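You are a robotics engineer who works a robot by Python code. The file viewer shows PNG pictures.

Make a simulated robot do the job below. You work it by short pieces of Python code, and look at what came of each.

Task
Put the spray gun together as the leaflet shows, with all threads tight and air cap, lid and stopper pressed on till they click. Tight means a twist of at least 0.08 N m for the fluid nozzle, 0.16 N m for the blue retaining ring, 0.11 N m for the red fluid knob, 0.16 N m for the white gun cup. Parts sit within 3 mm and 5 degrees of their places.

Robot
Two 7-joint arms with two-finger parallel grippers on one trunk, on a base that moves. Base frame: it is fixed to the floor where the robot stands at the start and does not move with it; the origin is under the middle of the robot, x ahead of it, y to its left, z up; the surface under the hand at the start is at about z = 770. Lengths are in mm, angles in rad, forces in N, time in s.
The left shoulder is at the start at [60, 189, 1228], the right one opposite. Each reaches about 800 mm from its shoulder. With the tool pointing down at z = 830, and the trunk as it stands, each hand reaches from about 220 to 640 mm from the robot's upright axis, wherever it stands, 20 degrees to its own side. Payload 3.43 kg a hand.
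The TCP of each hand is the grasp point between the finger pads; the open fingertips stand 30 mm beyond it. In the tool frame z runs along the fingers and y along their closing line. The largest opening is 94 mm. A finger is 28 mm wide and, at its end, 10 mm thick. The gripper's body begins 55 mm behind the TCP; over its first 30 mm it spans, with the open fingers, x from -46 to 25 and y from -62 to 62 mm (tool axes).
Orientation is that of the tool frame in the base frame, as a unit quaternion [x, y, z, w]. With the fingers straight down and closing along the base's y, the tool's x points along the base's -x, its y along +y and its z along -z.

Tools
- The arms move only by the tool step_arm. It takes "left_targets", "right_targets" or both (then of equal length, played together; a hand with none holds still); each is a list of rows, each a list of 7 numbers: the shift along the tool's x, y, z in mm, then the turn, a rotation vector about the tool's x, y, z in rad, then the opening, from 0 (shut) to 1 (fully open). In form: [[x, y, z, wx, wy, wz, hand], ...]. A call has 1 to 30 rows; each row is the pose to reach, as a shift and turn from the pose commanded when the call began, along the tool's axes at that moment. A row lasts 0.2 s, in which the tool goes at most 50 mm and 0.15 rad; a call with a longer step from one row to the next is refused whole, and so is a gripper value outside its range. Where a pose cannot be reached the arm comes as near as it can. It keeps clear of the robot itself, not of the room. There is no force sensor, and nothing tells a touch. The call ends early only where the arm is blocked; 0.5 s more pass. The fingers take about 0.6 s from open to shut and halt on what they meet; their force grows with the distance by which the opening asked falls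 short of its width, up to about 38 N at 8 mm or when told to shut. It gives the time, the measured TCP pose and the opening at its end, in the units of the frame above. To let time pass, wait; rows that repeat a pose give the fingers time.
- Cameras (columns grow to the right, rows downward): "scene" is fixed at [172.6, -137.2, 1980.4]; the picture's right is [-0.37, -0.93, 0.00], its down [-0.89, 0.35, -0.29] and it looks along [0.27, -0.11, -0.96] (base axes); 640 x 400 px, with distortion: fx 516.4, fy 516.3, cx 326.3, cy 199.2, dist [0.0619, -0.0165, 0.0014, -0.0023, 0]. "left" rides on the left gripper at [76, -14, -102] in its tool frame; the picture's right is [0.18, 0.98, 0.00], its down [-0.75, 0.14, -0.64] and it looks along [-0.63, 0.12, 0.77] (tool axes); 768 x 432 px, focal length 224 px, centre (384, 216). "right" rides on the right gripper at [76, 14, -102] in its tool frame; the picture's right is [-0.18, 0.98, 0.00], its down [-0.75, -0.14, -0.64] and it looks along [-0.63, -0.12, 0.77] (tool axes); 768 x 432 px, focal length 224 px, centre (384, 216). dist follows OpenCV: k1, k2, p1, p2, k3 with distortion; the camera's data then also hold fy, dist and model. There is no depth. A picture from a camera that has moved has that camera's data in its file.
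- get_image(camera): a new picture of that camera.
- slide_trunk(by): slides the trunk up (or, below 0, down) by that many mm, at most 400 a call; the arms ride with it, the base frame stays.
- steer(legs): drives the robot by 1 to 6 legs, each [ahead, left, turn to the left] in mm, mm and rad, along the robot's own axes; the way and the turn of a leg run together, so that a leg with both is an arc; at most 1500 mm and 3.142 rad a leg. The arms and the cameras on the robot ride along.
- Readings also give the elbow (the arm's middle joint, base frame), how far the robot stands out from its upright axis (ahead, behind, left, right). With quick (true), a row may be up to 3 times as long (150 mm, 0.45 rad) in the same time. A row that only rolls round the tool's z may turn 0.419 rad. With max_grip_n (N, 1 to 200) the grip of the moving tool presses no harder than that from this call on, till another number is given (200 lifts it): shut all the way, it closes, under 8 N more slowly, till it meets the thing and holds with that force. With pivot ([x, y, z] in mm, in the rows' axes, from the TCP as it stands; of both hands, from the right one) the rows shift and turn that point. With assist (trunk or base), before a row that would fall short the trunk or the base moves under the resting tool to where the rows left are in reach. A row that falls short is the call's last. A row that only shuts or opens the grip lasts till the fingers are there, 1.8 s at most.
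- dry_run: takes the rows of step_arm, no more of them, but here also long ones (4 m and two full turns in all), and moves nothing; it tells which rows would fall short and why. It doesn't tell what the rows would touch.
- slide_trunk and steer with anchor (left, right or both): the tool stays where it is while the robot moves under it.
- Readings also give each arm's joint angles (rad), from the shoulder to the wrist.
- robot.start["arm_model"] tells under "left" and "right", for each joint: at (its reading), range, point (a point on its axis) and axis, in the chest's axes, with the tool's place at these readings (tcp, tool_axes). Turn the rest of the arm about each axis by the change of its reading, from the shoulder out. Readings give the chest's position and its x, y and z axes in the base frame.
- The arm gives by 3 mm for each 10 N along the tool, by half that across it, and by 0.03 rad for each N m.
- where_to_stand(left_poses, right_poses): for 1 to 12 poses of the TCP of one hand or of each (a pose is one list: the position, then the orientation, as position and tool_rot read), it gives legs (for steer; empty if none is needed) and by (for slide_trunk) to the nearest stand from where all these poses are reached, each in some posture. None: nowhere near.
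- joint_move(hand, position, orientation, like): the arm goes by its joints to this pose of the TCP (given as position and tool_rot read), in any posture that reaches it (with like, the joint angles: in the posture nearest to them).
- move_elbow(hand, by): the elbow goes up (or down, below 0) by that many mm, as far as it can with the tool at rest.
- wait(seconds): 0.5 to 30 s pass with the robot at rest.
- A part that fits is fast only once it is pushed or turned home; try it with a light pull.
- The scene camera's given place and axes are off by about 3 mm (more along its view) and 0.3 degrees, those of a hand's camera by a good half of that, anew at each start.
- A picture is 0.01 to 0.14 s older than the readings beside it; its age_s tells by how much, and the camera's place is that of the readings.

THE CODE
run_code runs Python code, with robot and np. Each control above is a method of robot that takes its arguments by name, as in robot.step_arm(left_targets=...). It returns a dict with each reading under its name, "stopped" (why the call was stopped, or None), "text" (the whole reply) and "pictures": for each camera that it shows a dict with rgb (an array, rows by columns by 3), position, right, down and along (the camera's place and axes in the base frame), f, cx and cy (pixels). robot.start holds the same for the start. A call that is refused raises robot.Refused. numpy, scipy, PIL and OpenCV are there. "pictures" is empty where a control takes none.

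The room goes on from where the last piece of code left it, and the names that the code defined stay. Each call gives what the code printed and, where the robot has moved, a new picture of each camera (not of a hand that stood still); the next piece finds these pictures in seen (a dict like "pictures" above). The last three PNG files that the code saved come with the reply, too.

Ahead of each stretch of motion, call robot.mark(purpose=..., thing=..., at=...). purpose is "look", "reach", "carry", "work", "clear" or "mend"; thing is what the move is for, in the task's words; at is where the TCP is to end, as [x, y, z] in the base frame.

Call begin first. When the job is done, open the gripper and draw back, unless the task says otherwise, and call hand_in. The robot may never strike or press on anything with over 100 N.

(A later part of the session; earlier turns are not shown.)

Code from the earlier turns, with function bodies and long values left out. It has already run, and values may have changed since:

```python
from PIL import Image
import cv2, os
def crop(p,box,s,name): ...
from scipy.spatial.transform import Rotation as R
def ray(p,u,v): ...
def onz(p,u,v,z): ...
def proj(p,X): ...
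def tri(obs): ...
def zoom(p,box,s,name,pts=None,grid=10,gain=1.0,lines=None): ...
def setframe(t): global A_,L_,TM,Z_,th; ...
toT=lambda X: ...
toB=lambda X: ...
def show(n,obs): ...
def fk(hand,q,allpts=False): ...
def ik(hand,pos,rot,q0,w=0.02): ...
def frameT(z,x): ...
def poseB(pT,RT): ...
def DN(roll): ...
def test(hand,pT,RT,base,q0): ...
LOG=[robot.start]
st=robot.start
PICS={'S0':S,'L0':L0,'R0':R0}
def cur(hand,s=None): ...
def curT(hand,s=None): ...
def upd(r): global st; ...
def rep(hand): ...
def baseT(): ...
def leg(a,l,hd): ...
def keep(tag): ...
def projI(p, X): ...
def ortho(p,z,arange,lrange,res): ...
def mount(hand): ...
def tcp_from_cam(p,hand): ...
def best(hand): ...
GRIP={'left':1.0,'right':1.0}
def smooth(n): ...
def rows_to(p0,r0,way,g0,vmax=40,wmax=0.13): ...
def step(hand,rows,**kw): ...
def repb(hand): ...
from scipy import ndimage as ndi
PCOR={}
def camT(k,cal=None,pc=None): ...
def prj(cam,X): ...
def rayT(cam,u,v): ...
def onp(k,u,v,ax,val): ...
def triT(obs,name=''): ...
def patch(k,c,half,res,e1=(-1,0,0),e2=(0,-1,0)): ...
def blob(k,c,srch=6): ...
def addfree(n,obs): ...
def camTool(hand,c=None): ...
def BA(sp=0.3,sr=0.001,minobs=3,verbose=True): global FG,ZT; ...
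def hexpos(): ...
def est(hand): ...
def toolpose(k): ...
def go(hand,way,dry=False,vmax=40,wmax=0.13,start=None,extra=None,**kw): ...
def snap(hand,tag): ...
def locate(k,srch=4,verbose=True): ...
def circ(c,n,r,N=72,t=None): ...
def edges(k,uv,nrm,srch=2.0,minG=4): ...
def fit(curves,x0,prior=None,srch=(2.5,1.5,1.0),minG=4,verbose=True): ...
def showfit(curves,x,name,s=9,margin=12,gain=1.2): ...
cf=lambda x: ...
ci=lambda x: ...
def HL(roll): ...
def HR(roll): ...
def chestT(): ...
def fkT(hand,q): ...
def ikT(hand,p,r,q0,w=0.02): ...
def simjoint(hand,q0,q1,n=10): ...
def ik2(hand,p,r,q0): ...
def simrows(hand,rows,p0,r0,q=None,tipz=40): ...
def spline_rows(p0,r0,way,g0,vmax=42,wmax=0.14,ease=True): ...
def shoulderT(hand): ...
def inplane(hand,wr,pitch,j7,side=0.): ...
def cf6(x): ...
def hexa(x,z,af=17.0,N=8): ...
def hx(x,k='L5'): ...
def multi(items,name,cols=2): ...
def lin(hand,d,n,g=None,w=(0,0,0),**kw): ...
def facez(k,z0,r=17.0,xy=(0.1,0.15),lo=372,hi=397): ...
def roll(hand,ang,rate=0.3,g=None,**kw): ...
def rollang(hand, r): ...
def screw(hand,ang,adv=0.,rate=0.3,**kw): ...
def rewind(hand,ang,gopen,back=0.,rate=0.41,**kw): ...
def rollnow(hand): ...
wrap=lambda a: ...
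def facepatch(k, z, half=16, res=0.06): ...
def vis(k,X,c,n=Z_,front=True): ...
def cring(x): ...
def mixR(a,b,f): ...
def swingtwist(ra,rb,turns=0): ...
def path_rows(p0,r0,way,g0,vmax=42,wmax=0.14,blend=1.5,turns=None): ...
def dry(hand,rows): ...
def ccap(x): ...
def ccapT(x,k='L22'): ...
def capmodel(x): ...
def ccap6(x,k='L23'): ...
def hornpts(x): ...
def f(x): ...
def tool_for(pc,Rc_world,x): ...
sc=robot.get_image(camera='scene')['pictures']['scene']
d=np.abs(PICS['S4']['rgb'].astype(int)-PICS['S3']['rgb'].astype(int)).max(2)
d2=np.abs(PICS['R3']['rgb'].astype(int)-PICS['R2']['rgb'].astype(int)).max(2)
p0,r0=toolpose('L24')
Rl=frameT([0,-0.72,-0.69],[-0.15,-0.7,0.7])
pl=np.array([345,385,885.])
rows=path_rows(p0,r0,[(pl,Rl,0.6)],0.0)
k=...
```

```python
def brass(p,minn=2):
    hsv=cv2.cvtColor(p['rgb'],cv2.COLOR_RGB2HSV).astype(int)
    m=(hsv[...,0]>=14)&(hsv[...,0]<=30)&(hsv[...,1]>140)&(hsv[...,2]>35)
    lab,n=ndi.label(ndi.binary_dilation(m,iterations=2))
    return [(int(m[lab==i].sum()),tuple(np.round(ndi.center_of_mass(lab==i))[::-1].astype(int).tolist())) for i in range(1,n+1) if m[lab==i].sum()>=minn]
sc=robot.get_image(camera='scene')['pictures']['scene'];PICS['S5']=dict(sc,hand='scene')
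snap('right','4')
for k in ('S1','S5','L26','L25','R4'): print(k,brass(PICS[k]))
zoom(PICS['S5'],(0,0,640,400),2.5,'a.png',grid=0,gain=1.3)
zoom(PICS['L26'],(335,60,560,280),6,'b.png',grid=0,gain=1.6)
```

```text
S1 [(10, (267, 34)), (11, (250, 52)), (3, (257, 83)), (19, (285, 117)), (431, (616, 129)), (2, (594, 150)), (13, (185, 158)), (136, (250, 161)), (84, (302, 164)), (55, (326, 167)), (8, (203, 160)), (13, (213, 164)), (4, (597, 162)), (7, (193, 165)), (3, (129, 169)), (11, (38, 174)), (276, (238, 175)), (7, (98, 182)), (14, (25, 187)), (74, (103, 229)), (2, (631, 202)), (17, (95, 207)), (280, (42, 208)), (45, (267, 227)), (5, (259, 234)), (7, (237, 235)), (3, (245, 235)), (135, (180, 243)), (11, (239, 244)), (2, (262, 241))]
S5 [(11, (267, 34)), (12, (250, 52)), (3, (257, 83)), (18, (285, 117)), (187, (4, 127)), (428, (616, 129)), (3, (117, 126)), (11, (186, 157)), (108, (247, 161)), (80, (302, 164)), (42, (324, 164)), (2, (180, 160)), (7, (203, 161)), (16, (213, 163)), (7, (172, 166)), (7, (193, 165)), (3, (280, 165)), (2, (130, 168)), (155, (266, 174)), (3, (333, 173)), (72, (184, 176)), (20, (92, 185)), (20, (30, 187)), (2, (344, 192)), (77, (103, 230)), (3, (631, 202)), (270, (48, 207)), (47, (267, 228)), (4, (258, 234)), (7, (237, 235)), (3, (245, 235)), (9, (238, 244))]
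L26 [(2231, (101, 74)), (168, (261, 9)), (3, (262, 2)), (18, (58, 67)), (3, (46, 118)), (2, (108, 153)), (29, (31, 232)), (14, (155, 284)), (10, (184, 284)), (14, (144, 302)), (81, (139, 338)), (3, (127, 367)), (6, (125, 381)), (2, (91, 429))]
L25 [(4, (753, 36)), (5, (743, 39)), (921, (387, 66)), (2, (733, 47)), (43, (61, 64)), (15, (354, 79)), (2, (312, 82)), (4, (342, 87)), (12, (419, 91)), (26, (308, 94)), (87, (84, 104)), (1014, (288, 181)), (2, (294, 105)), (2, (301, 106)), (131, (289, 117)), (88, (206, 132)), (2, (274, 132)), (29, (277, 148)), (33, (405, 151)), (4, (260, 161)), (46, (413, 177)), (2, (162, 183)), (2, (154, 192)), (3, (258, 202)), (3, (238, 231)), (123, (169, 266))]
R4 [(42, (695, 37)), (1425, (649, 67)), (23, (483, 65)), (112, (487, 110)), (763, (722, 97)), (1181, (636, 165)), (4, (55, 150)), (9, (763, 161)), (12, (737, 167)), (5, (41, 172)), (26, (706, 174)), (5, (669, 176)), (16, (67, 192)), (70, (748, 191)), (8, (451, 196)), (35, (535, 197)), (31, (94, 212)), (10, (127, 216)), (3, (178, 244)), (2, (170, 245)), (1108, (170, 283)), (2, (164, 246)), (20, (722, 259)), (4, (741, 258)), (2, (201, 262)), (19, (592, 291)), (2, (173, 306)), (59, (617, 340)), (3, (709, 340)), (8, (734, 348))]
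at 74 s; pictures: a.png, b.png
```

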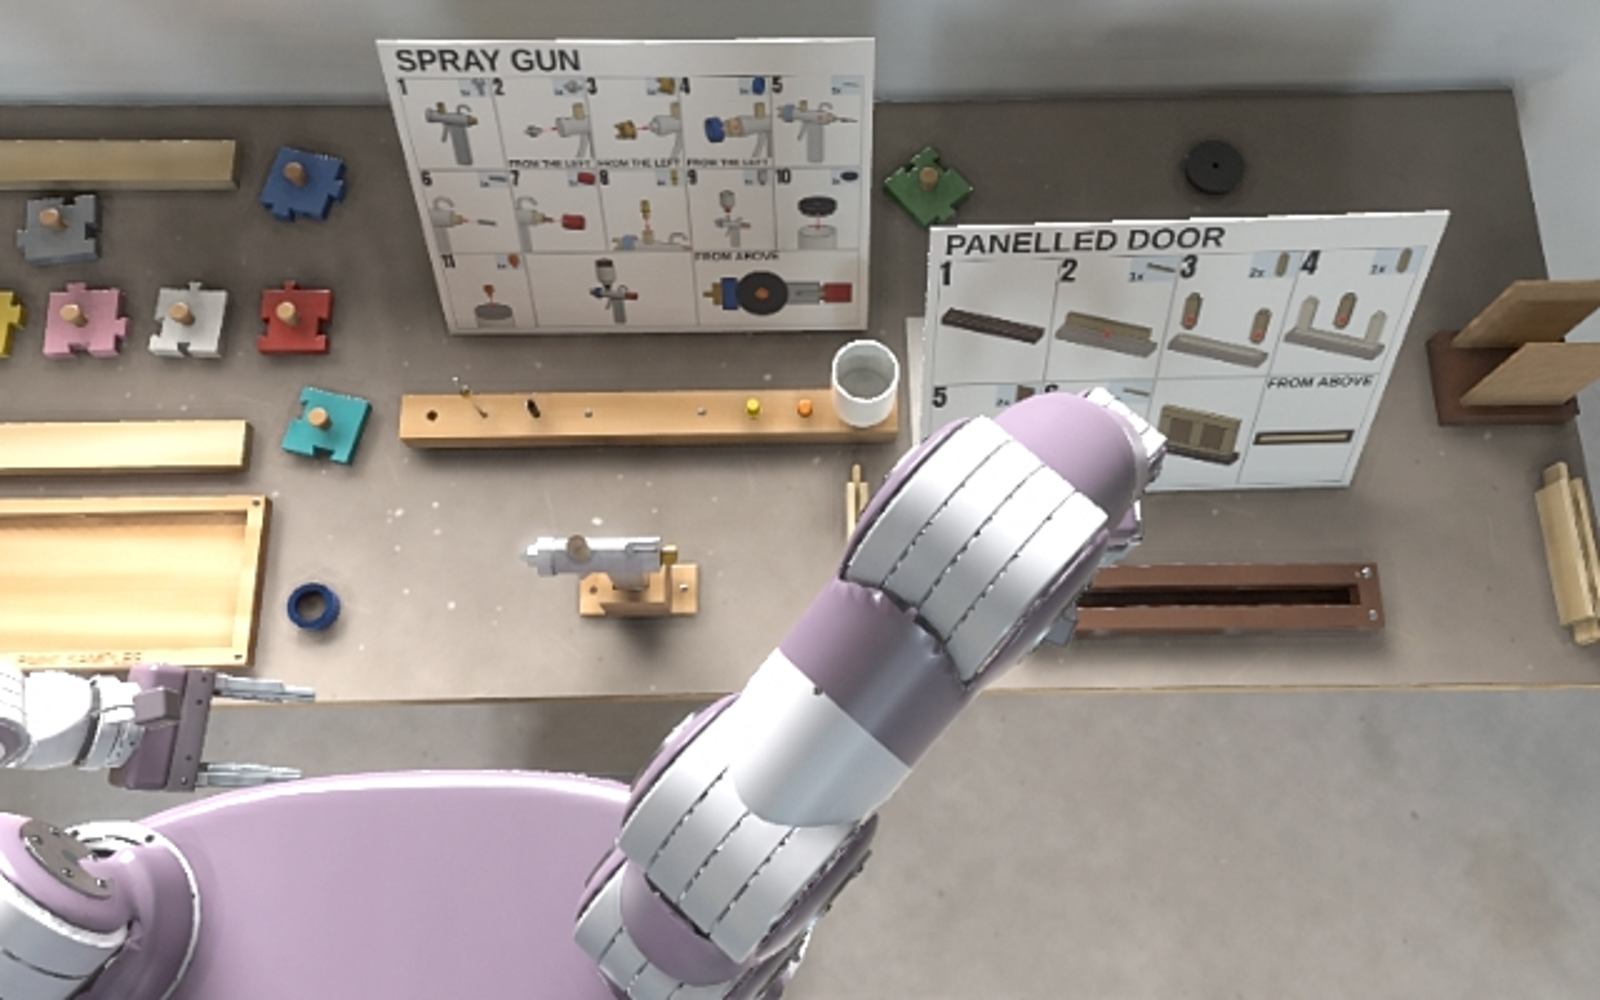

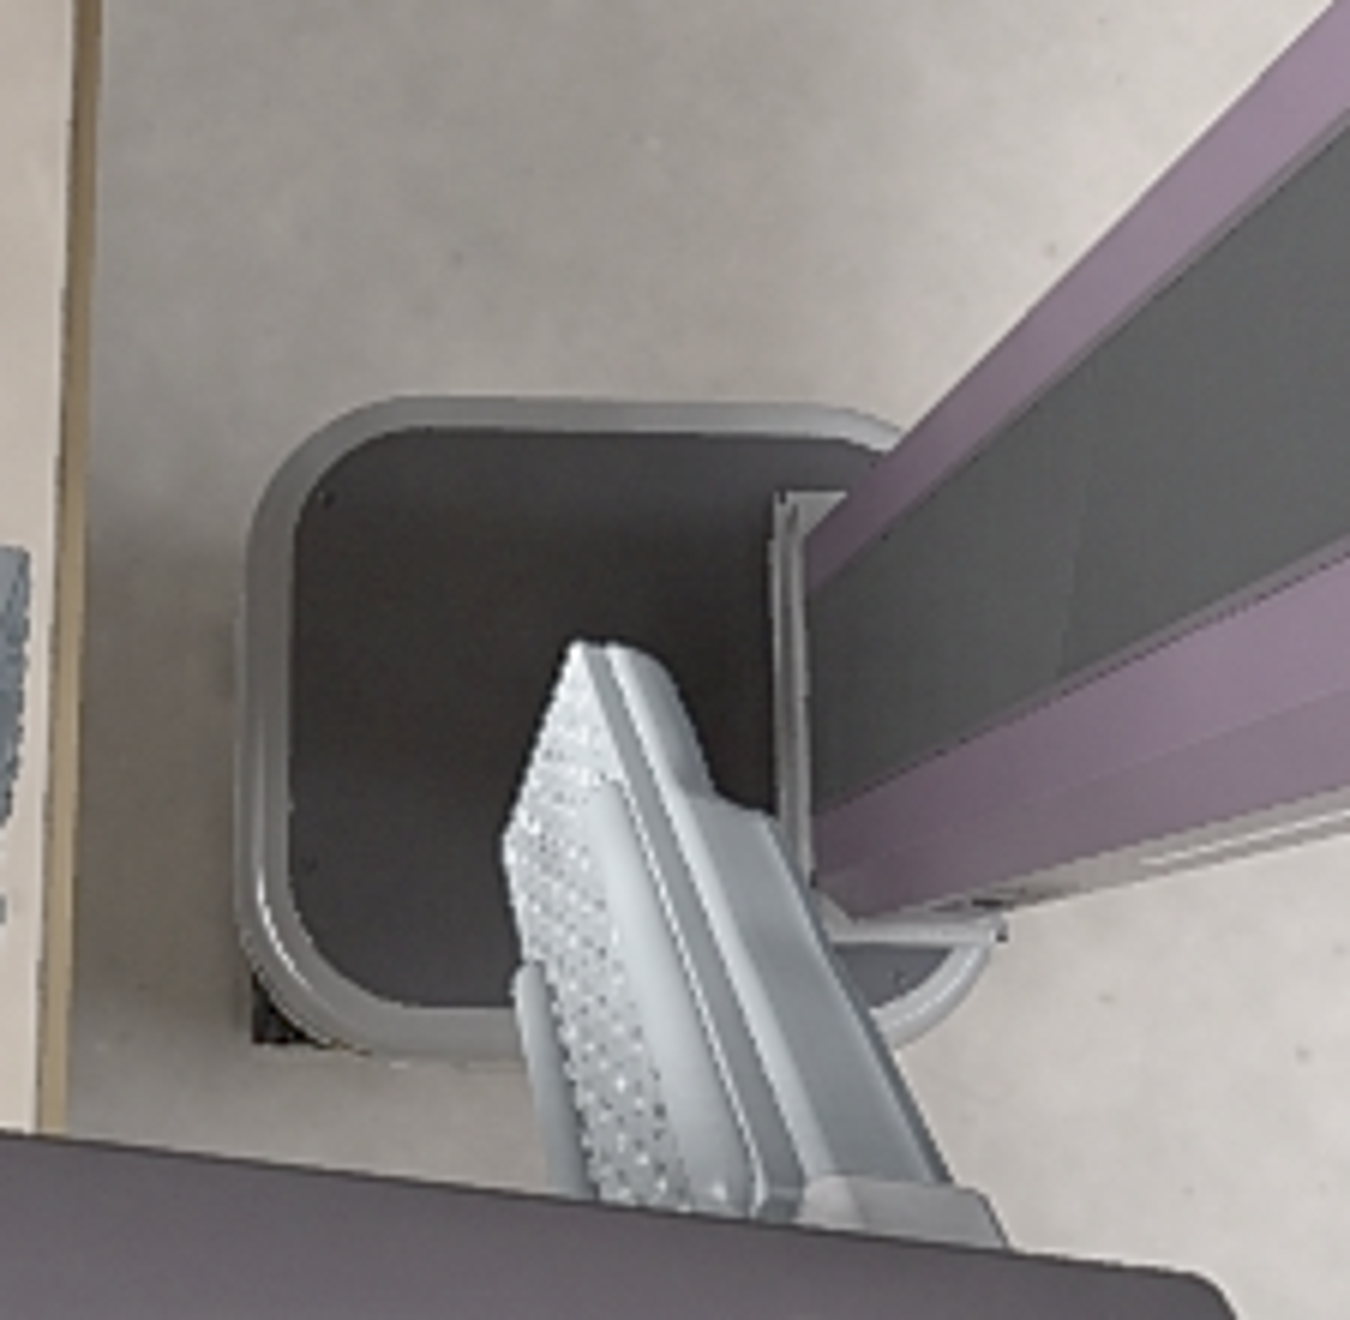

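```python
p0,r0=est('left')
Rl=frameT([0.0,-0.6,-0.8],[-0.15,-0.8,0.6]);pl=np.array([190,520,800.])
rows=path_rows(p0,r0,[(np.array([270,470,870.]),mixR(r0,Rl,0.5),0.8),(pl,Rl,1.0)],GRIP['left']);q=simrows('left',rows,p0,r0,tipz=30)
if dry('left',rows):
    robot.mark(purpose='mend',thing='air cap',at=list(toB(pl)))
    step('left',rows);repb('left')
    k=snap('left','27');print(brass(PICS[k]))
    zoom(PICS[k],(0,0,768,432),2,'a.png',grid=0,gain=1.5)
```

```text
0 tip [334. 374. 860.] cam [ 320.  408. 1018.] wr [ 333.  542. 1024.] [ 0.86  1.05  0.45  2.07 -1.99 -0.53  2.43] 0.0 0.0
1 tip [309. 404. 855.] cam [ 295.  433. 1014.] wr [ 308.  567. 1024.] [ 1.02  1.05  0.44  2.06 -2.2  -0.46  2.51] 0.0 0.0
2 tip [282. 435. 849.] cam [ 268.  460. 1009.] wr [ 282.  594. 1023.] [ 1.18  1.05  0.43  2.02 -2.48 -0.42  2.66] 0.0 0.0
3 tip [254. 460. 833.] cam [241. 481. 993.] wr [ 254.  613. 1011.] [ 1.31  1.08  0.43  1.96 -2.71 -0.4   2.78] 0.0 0.0
4 tip [226. 479. 808.] cam [212. 495. 969.] wr [225. 627. 991.] [ 1.43  1.3   0.15  2.05 -2.86 -0.32  2.82] 1.7 0.01
5 tip [199. 496. 784.] cam [186. 507. 946.] wr [199. 639. 971.] [ 1.54  1.51 -0.16  2.17 -2.86 -0.23  2.73] 10.3 0.07
6 tip [190. 502. 776.] cam [177. 512. 937.] wr [190. 643. 964.] [ 1.58  1.55 -0.21  2.18 -2.86 -0.21  2.7 ] 12.9 0.09
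7 rows: left hand would fall short: row 5, 6, 7 (row 5: joint 5 at its end (1 is at the shoulder); short by 4.0 mm and 0.0 rad; another posture of the arm reaches the last pose; with assist the robot looks for a place from which the rows are in reach)
at 74 s; pictures: scene
```

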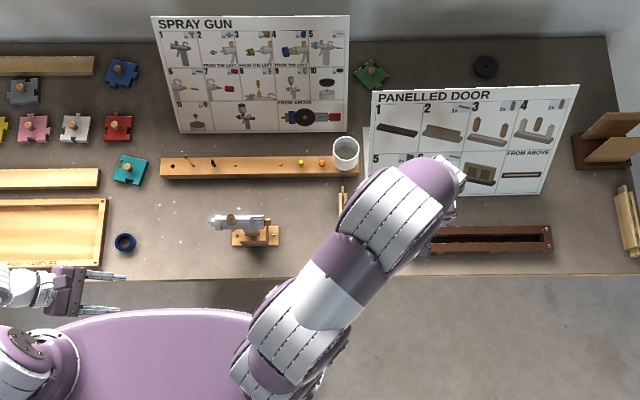

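```python
Rl=frameT([0.70,-0.53,-0.48],[0,0,1])@R.from_rotvec([0,0,0.2]).as_matrix();pl=np.array([285,470,680.])
rows=path_rows(p0,r0,[(np.array([290,440,840.]),mixR(r0,Rl,0.45),0.8),(pl,Rl,1.0)],GRIP['left']);q=simrows('left',rows,p0,r0,tipz=30)
if dry('left',rows):
    robot.mark(purpose='mend',thing='air cap',at=list(toB(pl)))
    step('left',rows);repb('left')
    k=snap('left','27');print(brass(PICS[k]))
    zoom(PICS[k],(0,0,768,432),2,'a.png',grid=0,gain=1.5)
```

```text
0 tip [339. 368. 858.] cam [ 322.  405. 1015.] wr [ 330.  539. 1019.] [ 0.87  1.07  0.45  2.07 -1.93 -0.55  2.39] 0.0 0.0
1 tip [327. 383. 847.] cam [ 303.  421. 1003.] wr [ 296.  555. 1004.] [ 1.04  1.13  0.45  2.04 -1.97 -0.54  2.34] 0.0 0.0
2 tip [314. 401. 834.] cam [282. 440. 988.] wr [258. 572. 985.] [ 1.24  1.2   0.45  1.98 -2.08 -0.54  2.38] 0.0 0.0
3 tip [303. 416. 817.] cam [263. 456. 969.] wr [224. 585. 960.] [ 1.42  1.27  0.45  1.89 -2.19 -0.57  2.44] 0.0 0.0
4 tip [302. 426. 785.] cam [254. 465. 935.] wr [200. 588. 922.] [ 1.53  1.4   0.44  1.75 -2.23 -0.61  2.48] 0.0 0.0
5 tip [303. 435. 747.] cam [248. 471. 896.] wr [180. 586. 878.] [ 1.62  1.54  0.44  1.58 -2.25 -0.67  2.53] 0.0 0.0
6 tip [305. 444. 710.] cam [242. 478. 856.] wr [162. 584. 833.] [ 1.71  1.69  0.43  1.39 -2.29 -0.75  2.61] 0.0 0.0
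7 tip [306. 451. 677.] cam [237. 484. 820.] wr [147. 580. 793.] [ 1.78  1.83  0.43  1.18 -2.33 -0.84  2.7 ] 0.0 0.0
8 tip [306. 454. 666.] cam [234. 486. 808.] wr [142. 579. 778.] [ 1.81  1.88  0.42  1.1  -2.35 -0.88  2.73] 0.0 0.0
9 rows: every row is in reach
left T [286.22 469.88 682.  ] rd [284.31 470.37 680.6 ] z [0.6992, -0.5315, -0.4781] x [0.254, -0.4405, 0.8611] w 92.9 q [1.806, 1.974, 0.204, 1.258, -2.327, -0.852, 2.698] t 76.6
[(24, (441, 118))]
at 77 s; pictures: scene, left, a.png
```

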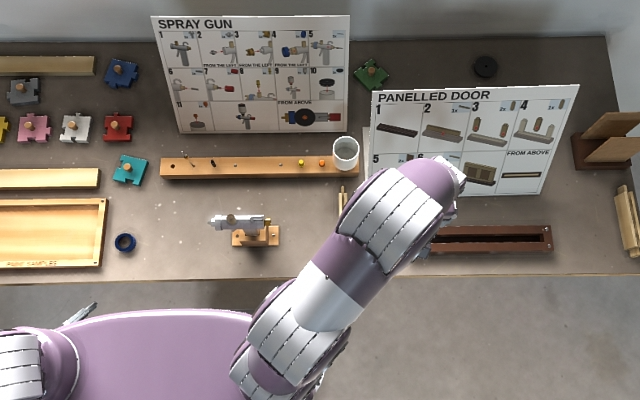

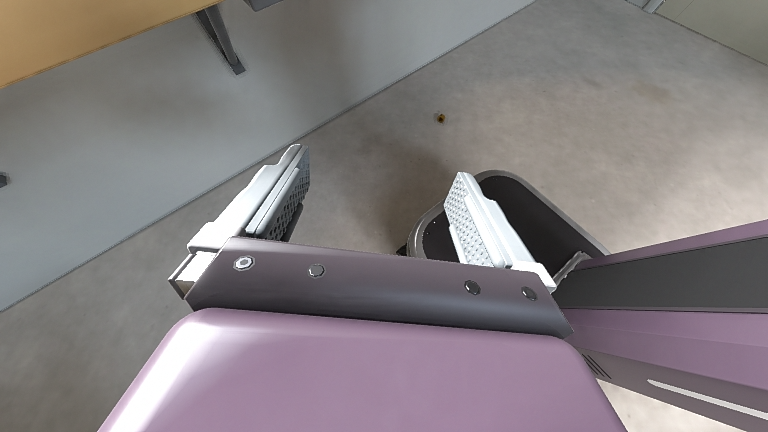

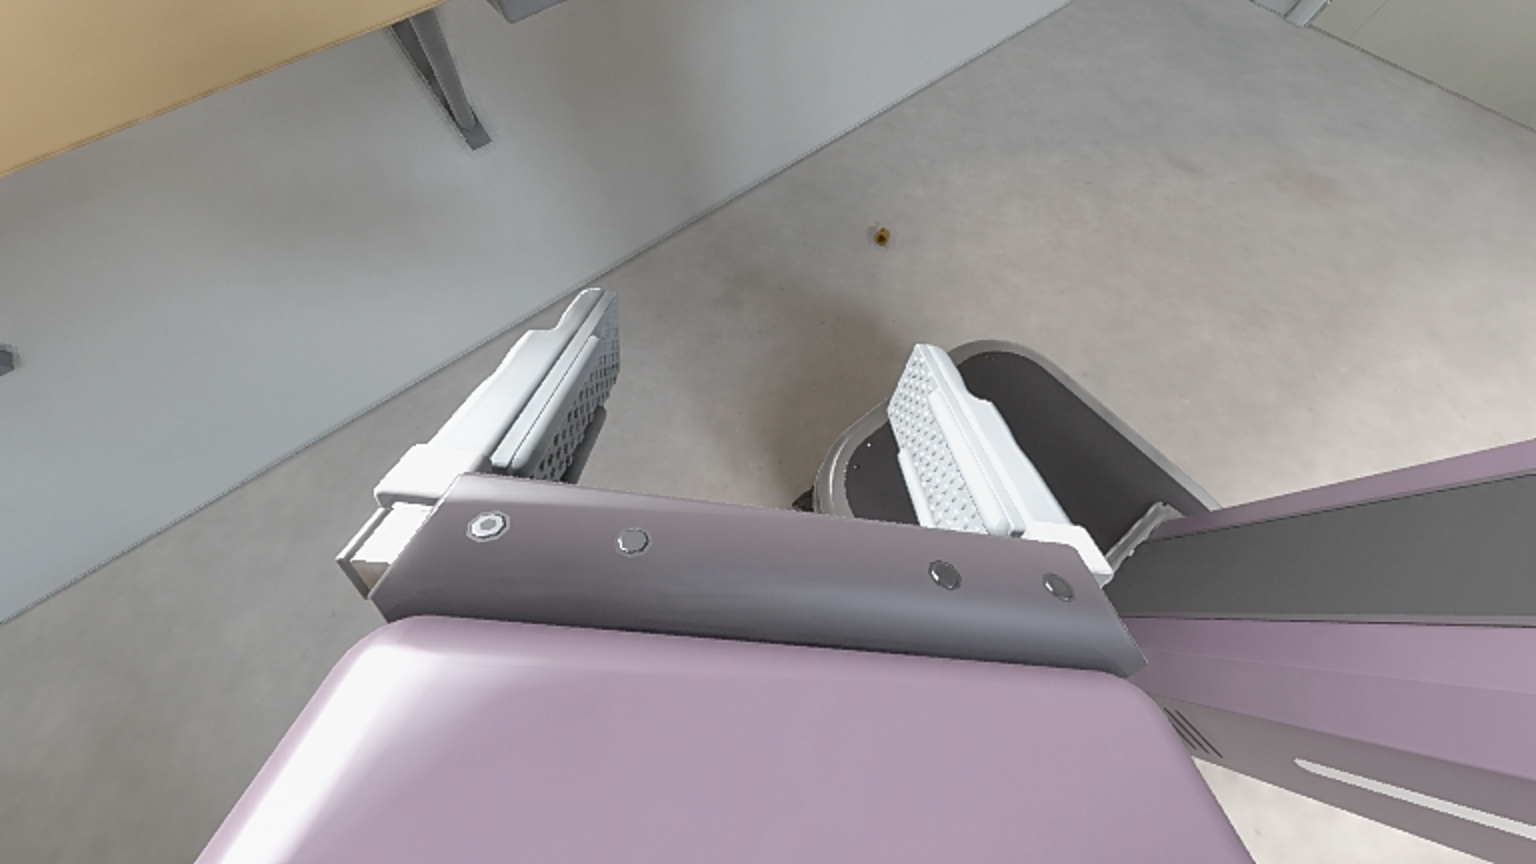

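```python
print('cap',onp('L27',440.7,118,2,14))
wall=[onp('L27',u,v,2,0) for u,v in [(0,311),(300,139),(533,2)]];print(wall)
aw=np.mean([w[0] for w in wall])
print('bracket foot',onp('L27',238,70,0,1025),onp('L27',3,180,0,1025))
print('edge underside',onp('L27',0,88,0,388),onp('L27',220,3,0,388))
print('box',[onp('L27',255,11,2,z) for z in (600,650,700)])
print('base',[onp('L26',u,v,2,z) for z in (200,250,300) for u,v in [(375,190),(430,126),(410,235)]])
print('base',[onp('L27',u,v,2,z) for z in (200,250,300) for u,v in [(495,170),(407,250)]])
multi([('L27',(425,103,457,135),22,dict(gain=1.4)),('L27',(170,0,310,90),5,dict(gain=1.5))],'a.png')
```

```text
cap [ 708.01 -173.7    14.  ]
[array([1013.82, 1533.49,    0.  ]), array([1013.99,  384.61,    0.  ]), array([ 1036.58, -1240.2 ,     0.  ])]
bracket foot [1025.    450.8   339.18] [1025.   1058.33  337.99]
edge underside [388.   566.23 739.7 ] [388.   481.56 739.55]
box [array([683.57, 404.83, 600.  ]), array([572.1 , 428.87, 650.  ]), array([460.64, 452.92, 700.  ])]
base [array([361.16, 221.2 , 200.  ]), array([158.19, -33.04, 200.  ]), array([230.86, 382.85, 200.  ]), array([360.12, 232.51, 250.  ]), array([169.71,  -5.99, 250.  ]), array([237.88, 384.16, 250.  ]), array([359.07, 243.82, 300.  ]), array([181.23,  21.05, 300.  ]), array([244.91, 385.46, 300.  ])]
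base [array([341.28,  -2.3 , 200.  ]), array([315.72, 372.93, 200.  ]), array([333.13,  39.73, 250.  ]), array([309.71, 383.54, 250.  ]), array([324.98,  81.76, 300.  ]), array([303.7 , 394.15, 300.  ])]
at 77 s; pictures: a.png
```

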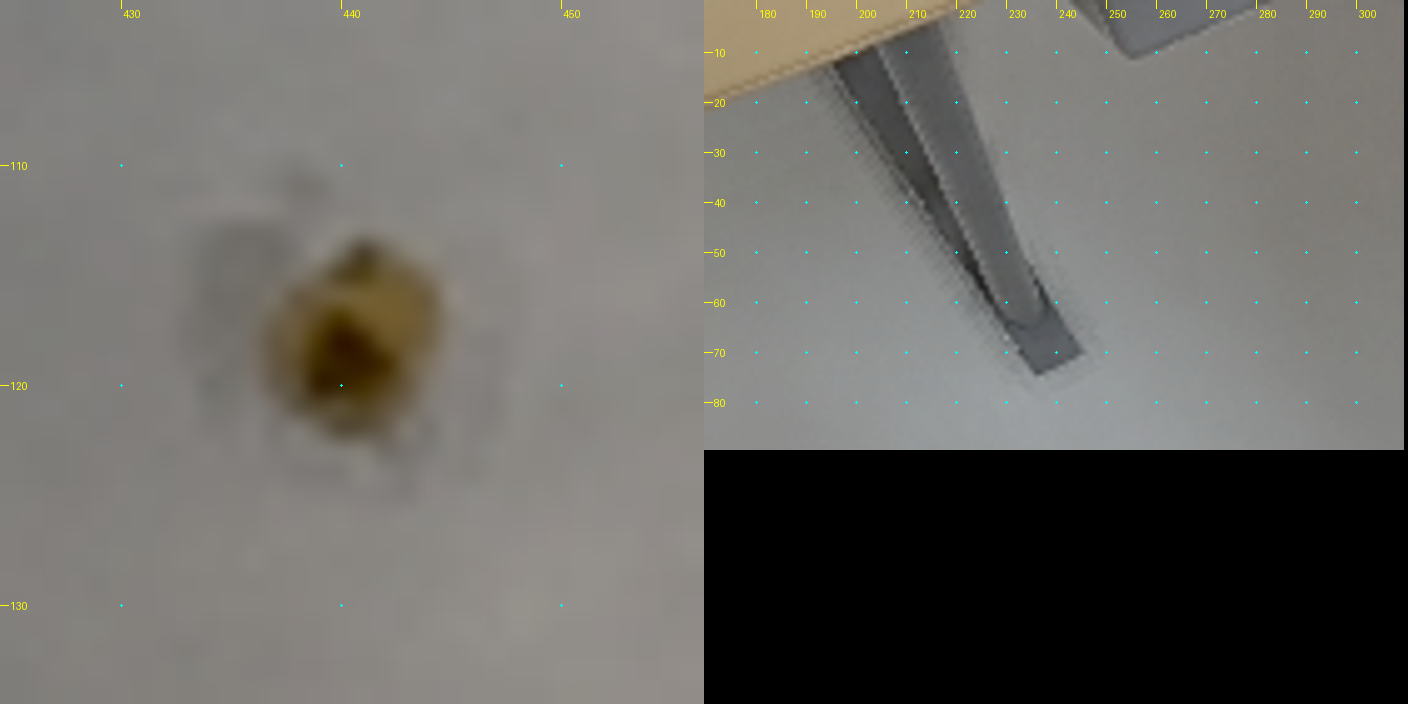

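```python
print('brace',onp('L27',212,8,1,450.8),onp('L27',232,60,1,450.8))
def both(rl,rr):
    n=max(len(rl),len(rr));return rl+[rl[-1]]*(n-len(rl)),rr+[rr[-1]]*(n-len(rr))
def step2(rl,rr,**kw):
    rl,rr=both(rl,rr);r=upd(robot.step_arm(left_targets=rl,right_targets=rr,**kw));GRIP['left']=rl[-1][6];GRIP['right']=rr[-1][6];return r
CH=chestT()
p0,r0=est('left')
Rl=frameT([0.75,-0.62,-0.1],[0,0,1])@R.from_rotvec([0,0,0.25]).as_matrix()
rl=path_rows(p0,r0,[(np.array([290,485,975.]),Rl,0.6)],GRIP['left']);simrows('left',rl[1::2],p0,r0,tipz=30)
p1,r1=est('right')
rr=path_rows(p1,r1,[(np.array([350,-325,1025.]),DN(0.4),0.8),(np.array([237,-360,1025.]),DN(0.75),0.6)],1.0);simrows('right',rr[1::2],p1,r1,tipz=30)
rl,rr=both(rl,rr);d=robot.dry_run(left_targets=rl,right_targets=rr)['text'];print(d)
if d.startswith('every'):
    robot.mark(purpose='mend',thing='air cap',at=list(toB([708,-174,40])))
    r=step2(rl,rr);repb('left');repb('right');print(st['stands out'],toT(st['left_elbow']),toT(st['right_elbow']))
```

```text
brace [748.42 450.8  593.35] [1011.95  450.8   375.46]
0 tip [308. 456. 716.] cam [229. 494. 853.] wr [139. 586. 815.] [ 1.81  1.85  0.21  1.44 -2.33 -0.87  2.66] 0.0 0.0
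1 tip [310. 459. 799.] cam [219. 505. 925.] wr [135. 597. 874.] [ 1.81  1.65  0.21  1.67 -2.36 -0.94  2.63] 0.0 0.0
2 tip [311. 462. 881.] cam [211. 517. 996.] wr [133. 606. 932.] [ 1.81  1.46  0.21  1.87 -2.4  -1.03  2.63] 0.0 0.0
3 tip [313. 465. 959.] cam [ 203.  527. 1062.] wr [133. 614. 987.] [ 1.8   1.29  0.21  2.03 -2.44 -1.15  2.65] 0.0 0.0
0 tip [ 423. -272.  995.] cam [ 334. -260. 1131.] wr [ 423. -272. 1230.] [ 0.89  0.35  0.53  1.79 -0.    0.48 -0.74] 0.0 0.0
1 tip [ 358. -318.  995.] cam [ 274. -285. 1130.] wr [ 358. -318. 1230.] [ 1.11  0.35  0.53  1.78 -0.    0.49 -0.73] 0.0 0.0
2 tip [ 283. -346.  995.] cam [ 209. -294. 1130.] wr [ 283. -346. 1230.] [ 1.34  0.35  0.53  1.78 -0.    0.48 -0.71] 0.0 0.0
3 tip [ 237. -360.  995.] cam [ 171. -299. 1130.] wr [ 237. -360. 1230.] [ 1.47  0.36  0.53  1.75 -0.    0.5  -0.71] 0.0 0.0
every row is in reach
left T [291.69 484.34 978.08] rd [289.56 484.37 975.1 ] z [0.7685, -0.6312, -0.1048] x [-0.0812, -0.2587, 0.9625] w 56.0 q [1.808, 1.204, 0.295, 2.002, -2.45, -1.178, 2.663] t 80.1
right T [ 236.13 -360.96 1024.5 ] rd [ 236.93 -359.21 1024.3 ] z [-0.0028, 0.0012, -1.0] x [-0.7312, 0.6822, 0.0028] w 56.8 q [1.473, 0.358, 0.531, 1.761, -0.005, 0.49, -0.703] t 80.1
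[261.0, 264.0, 557.0, 598.0] [ 119.93  674.89 1262.6 ] [ 220.13 -201.96 1451.8 ]
at 80 s; pictures: scene, right, left
```

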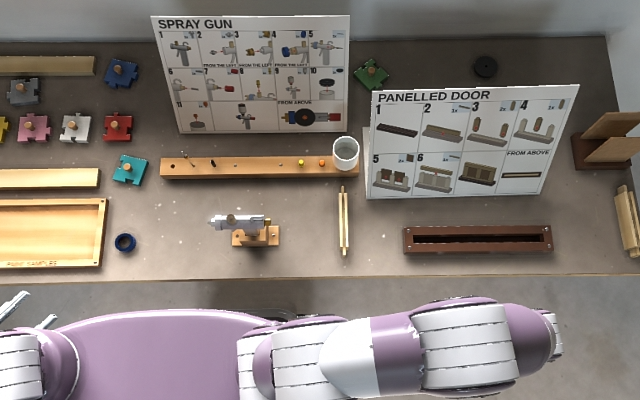

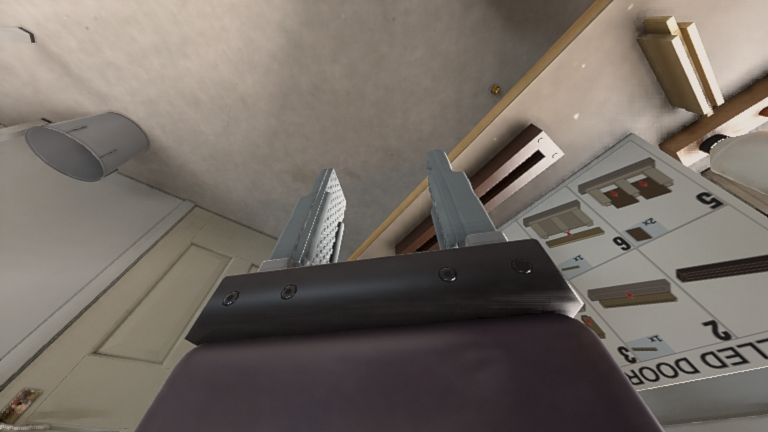

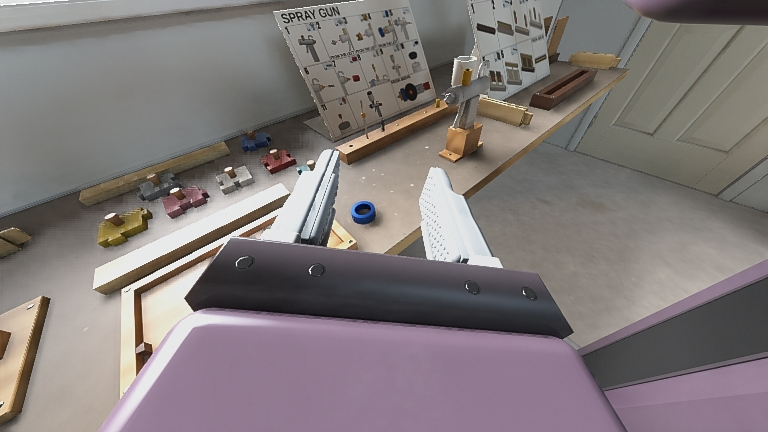

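```python
keep('28');PICS['S28']['hand']='scene'
triT([('L27',440.7,118),('R28',495.5,89.5)],'cap')
upd(robot.slide_trunk(by=-400));repb('left');repb('right');print(st['trunk travel left (down, up)'])
```

```text
cap [ 709.91 -174.92   12.78] res [-0.15 -0.18 -0.18 -0.14]
left T [292.27 483.89 578.17] rd [290.33 483.48 575.6 ] z [0.7682, -0.6315, -0.1059] x [-0.0792, -0.2578, 0.963] w 56.0 q [1.808, 1.206, 0.309, 1.986, -2.449, -1.176, 2.662] t 89.4
right T [ 234.9  -360.43  625.86] rd [ 237.55 -360.26  625.6 ] z [-0.0026, 0.0004, -1.0] x [-0.7318, 0.6815, 0.0022] w 56.8 q [1.473, 0.356, 0.55, 1.747, -0.003, 0.489, -0.705] t 89.4
[-400.0, 590.0]
at 89 s; pictures: scene, right, left
```

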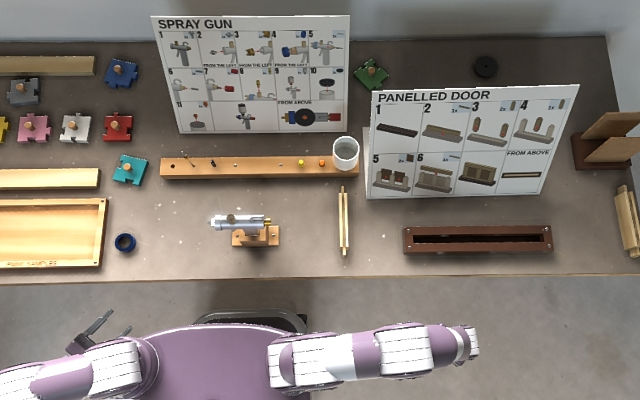

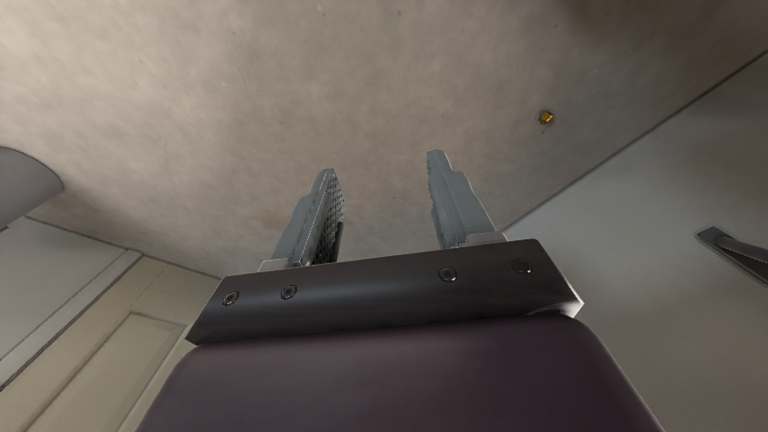

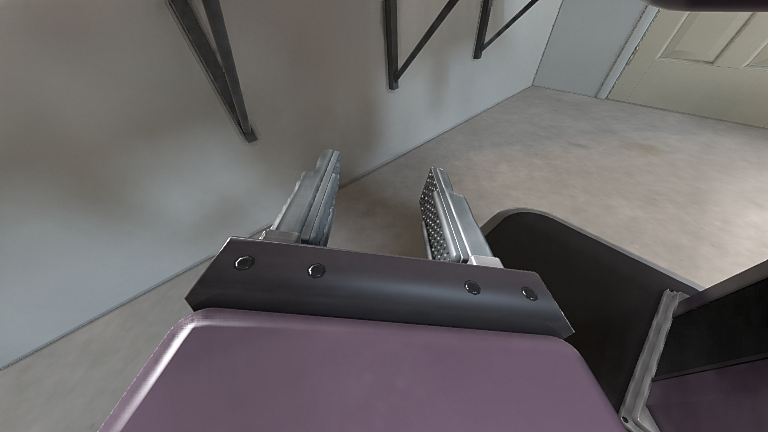

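```python
keep('29');PICS['S29']['hand']='scene'
print('bracket',onp('L29',394,88,0,1015),onp('L29',455,2,1,-157))
upd(robot.slide_trunk(by=-395));repb('left');repb('right');print(st['trunk travel left (down, up)'])
CH=chestT();print(CH[0],toT(st['right_elbow']))
k=snap('right','30');snap('left','30');print(brass(PICS[k]))
```

```text
bracket [1015.   -160.77  349.37] [ 745.61 -157.    614.67]
left T [290.03 484.14 183.24] rd [289.63 484.18 180.1 ] z [0.7685, -0.6313, -0.1041] x [-0.0813, -0.2577, 0.9628] w 56.0 q [1.812, 1.213, 0.316, 1.974, -2.452, -1.176, 2.662] t 94.9
right T [ 236.66 -361.12  231.02] rd [ 235.76 -360.62  230.9 ] z [-0.0022, 0.0013, -1.0] x [-0.7301, 0.6833, 0.0025] w 56.8 q [1.475, 0.351, 0.572, 1.73, -0.003, 0.489, -0.705] t 94.9
[-10.0, 980.0]
[135.54 185.78 440.7 ] [ 221.85 -201.41  659.8 ]
[(399, (678, 189))]
at 95 s; pictures: scene, right, left
```

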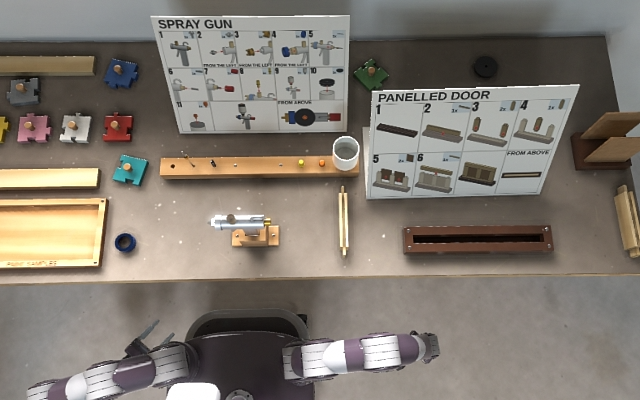

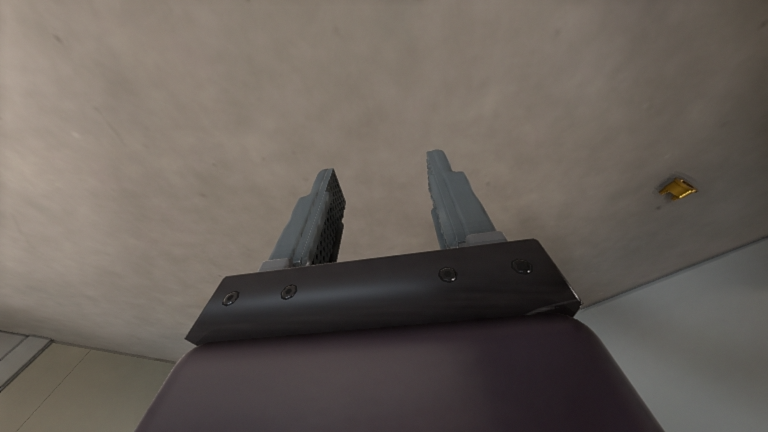

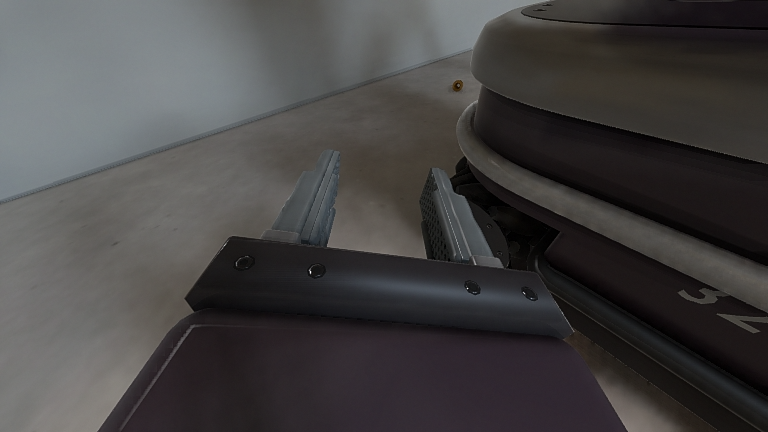

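```python
multi([('R30',(652,168,704,210),14,dict(gain=1.7)),('L30',(443,72,473,100),21,dict(gain=1.9)),('R29',(530,103,562,133),20,dict(gain=1.6)),('L27',(425,103,457,133),20,dict(gain=1.6))],'a.png')
FC=triT([('L27',440.7,118),('R28',495.5,89.5),('R29',546.5,117.5),('R30',679,188),('L30',457.5,85)],'cap')
```

```text
cap [ 708.01 -174.07   16.94] res [ 0.21 -0.54  0.08 -0.41 -0.11 -0.34 -0.07  0.17 -0.27  0.12]
at 95 s; pictures: a.png
```

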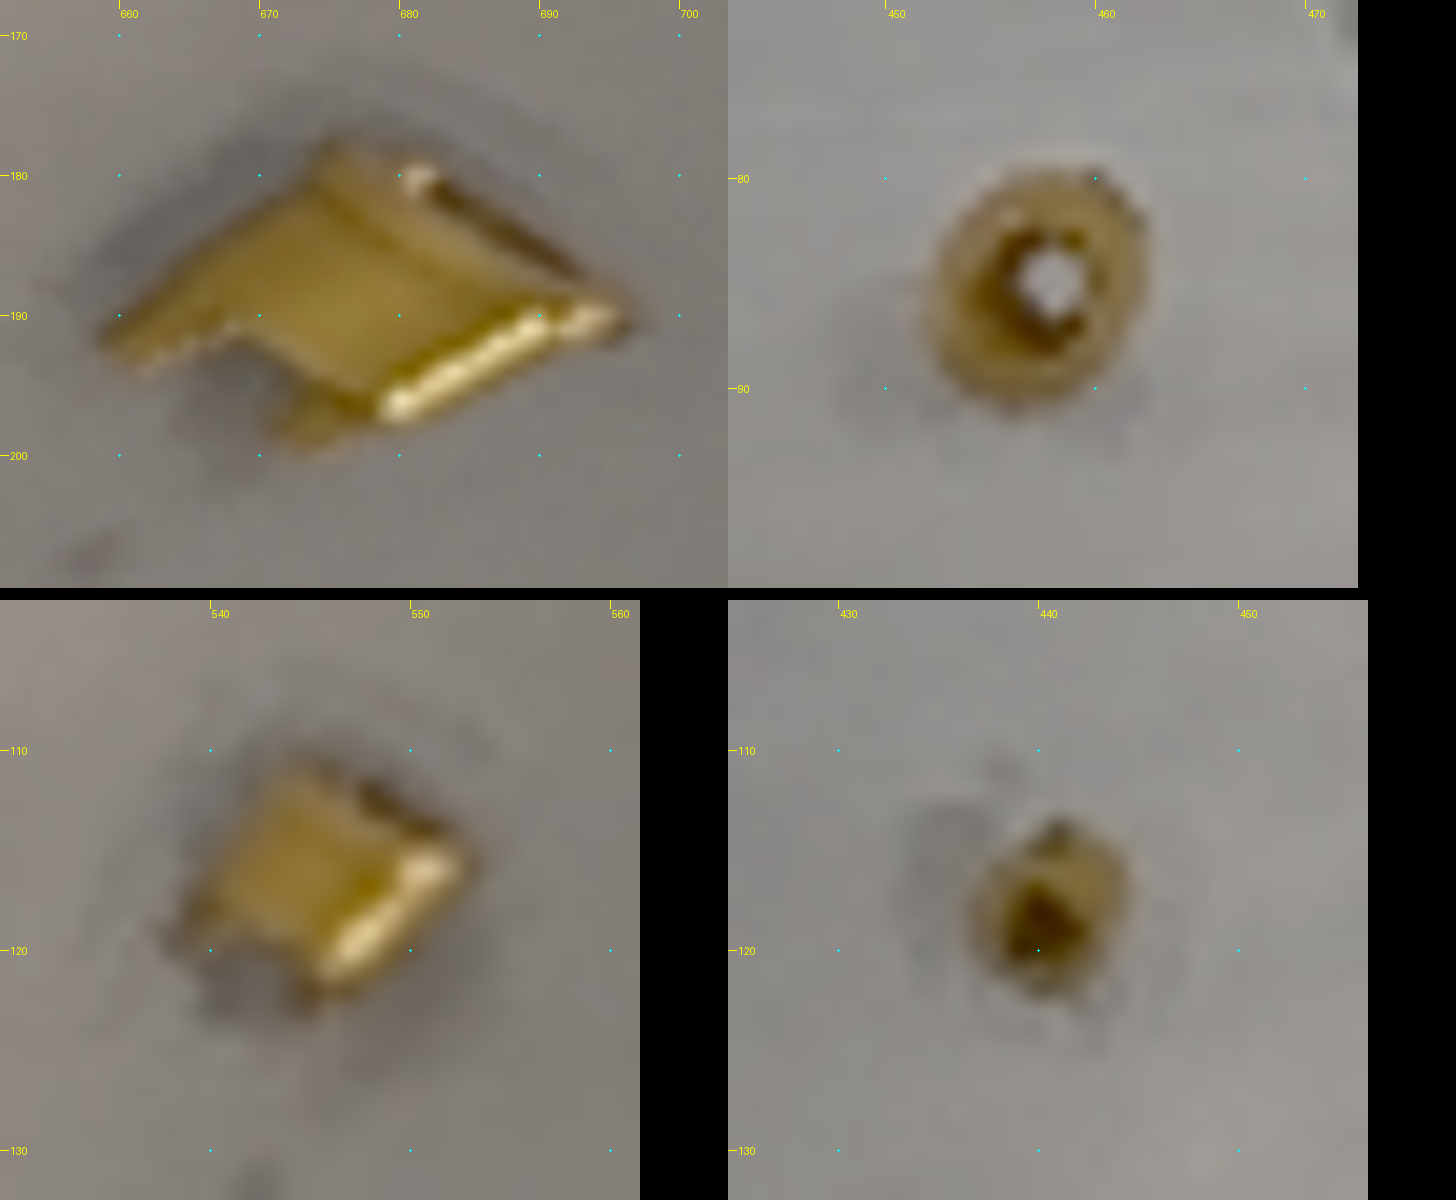

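```python
def simelbow(hand,rows,p0,r0):
    q=np.array(st[hand+'_joint angles'])
    for i,w in enumerate(rows):
        p=p0+r0@w[:3];r=r0@R.from_rotvec(w[3:6]).as_matrix()
        q,e1,e2=ik2(hand,p,r,q);pts=fkT(hand,q)[2]
        print(i,'tcp',np.round(p),'j3',np.round(pts[2]),'elbow',np.round(pts[3]),'wr',np.round(pts[5]),q,round(e1,1))
az=np.radians(123);Rf=frameT([0,0,-1],[np.cos(az),np.sin(az),0])
p1,r1=est('right')
rr=path_rows(p1,r1,[(np.array([480,-370,160.]),mixR(r1,Rf,0.5),0.6),(np.array([708,-174,95.]),Rf,0.55)],GRIP['right'],blend=2.5);simelbow('right',rr[1::2]+rr[-1:],p1,r1);dry('right',rr)
rr2=path_rows(p1,r1,[(np.array([480,-370,160.]),mixR(r1,Rf,0.5),0.6),(np.array([708,-174,95.]),Rf,0.55),(np.array([708,-174,32.]),Rf,0.55)],GRIP['right']);dry('right',rr2)
```

```text
0 tcp [ 268. -362.  222.] j3 [208. -61. 588.] elbow [ 237. -209.  650.] wr [ 268. -362.  427.] [ 1.38  0.39  0.57  1.69 -0.01  0.49 -0.6 ] 0.0
1 tcp [ 346. -365.  199.] j3 [225. -73. 580.] elbow [ 285. -217.  625.] wr [ 346. -365.  404.] [ 1.19  0.51  0.57  1.56 -0.01  0.5  -0.37] 0.0
2 tcp [ 426. -368.  176.] j3 [247. -84. 567.] elbow [ 333. -220.  590.] wr [ 426. -368.  381.] [ 1.02  0.66  0.56  1.35 -0.    0.57 -0.16] 0.0
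3 tcp [ 499. -351.  155.] j3 [269. -86. 554.] elbow [ 376. -209.  557.] wr [ 499. -351.  360.] [ 0.87  0.78  0.56  1.17 -0.    0.64  0.03] 0.0
4 tcp [ 562. -300.  137.] j3 [289. -77. 546.] elbow [ 414. -180.  537.] wr [ 562. -300.  342.] [ 0.7   0.86  0.55  1.09 -0.    0.64  0.23] 0.0
5 tcp [ 623. -247.  119.] j3 [309. -66. 532.] elbow [ 448. -146.  507.] wr [ 624. -247.  324.] [ 0.53  0.97  0.55  0.93 -0.    0.71  0.43] 0.0
6 tcp [ 683. -195.  102.] j3 [330. -55. 508.] elbow [ 474. -112.  460.] wr [ 684. -195.  307.] [ 0.39  1.14  0.53  0.63 -0.    0.85  0.6 ] 0.0
7 tcp [ 708. -174.   95.] j3 [338. -50. 492.] elbow [480. -97. 429.] wr [ 708. -174.  300.] [ 0.34  1.25  0.51  0.44 -0.    0.95  0.67] 0.0
8 tcp [ 708. -174.   95.] j3 [338. -50. 492.] elbow [480. -97. 429.] wr [ 708. -174.  300.] [ 0.34  1.25  0.51  0.44 -0.    0.95  0.67] 0.0
16 rows: every row is in reach
17 rows: every row is in reach
at 95 s; pictures: scene
```

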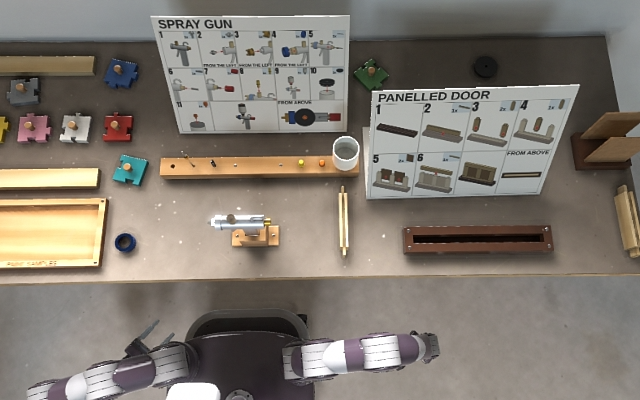

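```python
robot.mark(purpose='mend',thing='air cap',at=list(toB([708,-174,32])))
step('right',rr);repb('right')
k=snap('right','31');snap('left','31')
zoom(PICS[k],(330,90,440,200),8,'a.png',gain=1.6)
```

```text
right T [ 707.98 -172.97   95.78] rd [ 706.79 -173.48   96.4 ] z [0.0052, -0.0032, -1.0] x [-0.5498, 0.8353, -0.0055] w 51.8 q [0.337, 1.293, 0.227, 0.787, 0.0, 0.827, 0.667] t 99.2
at 99 s; pictures: scene, right, a.png
```

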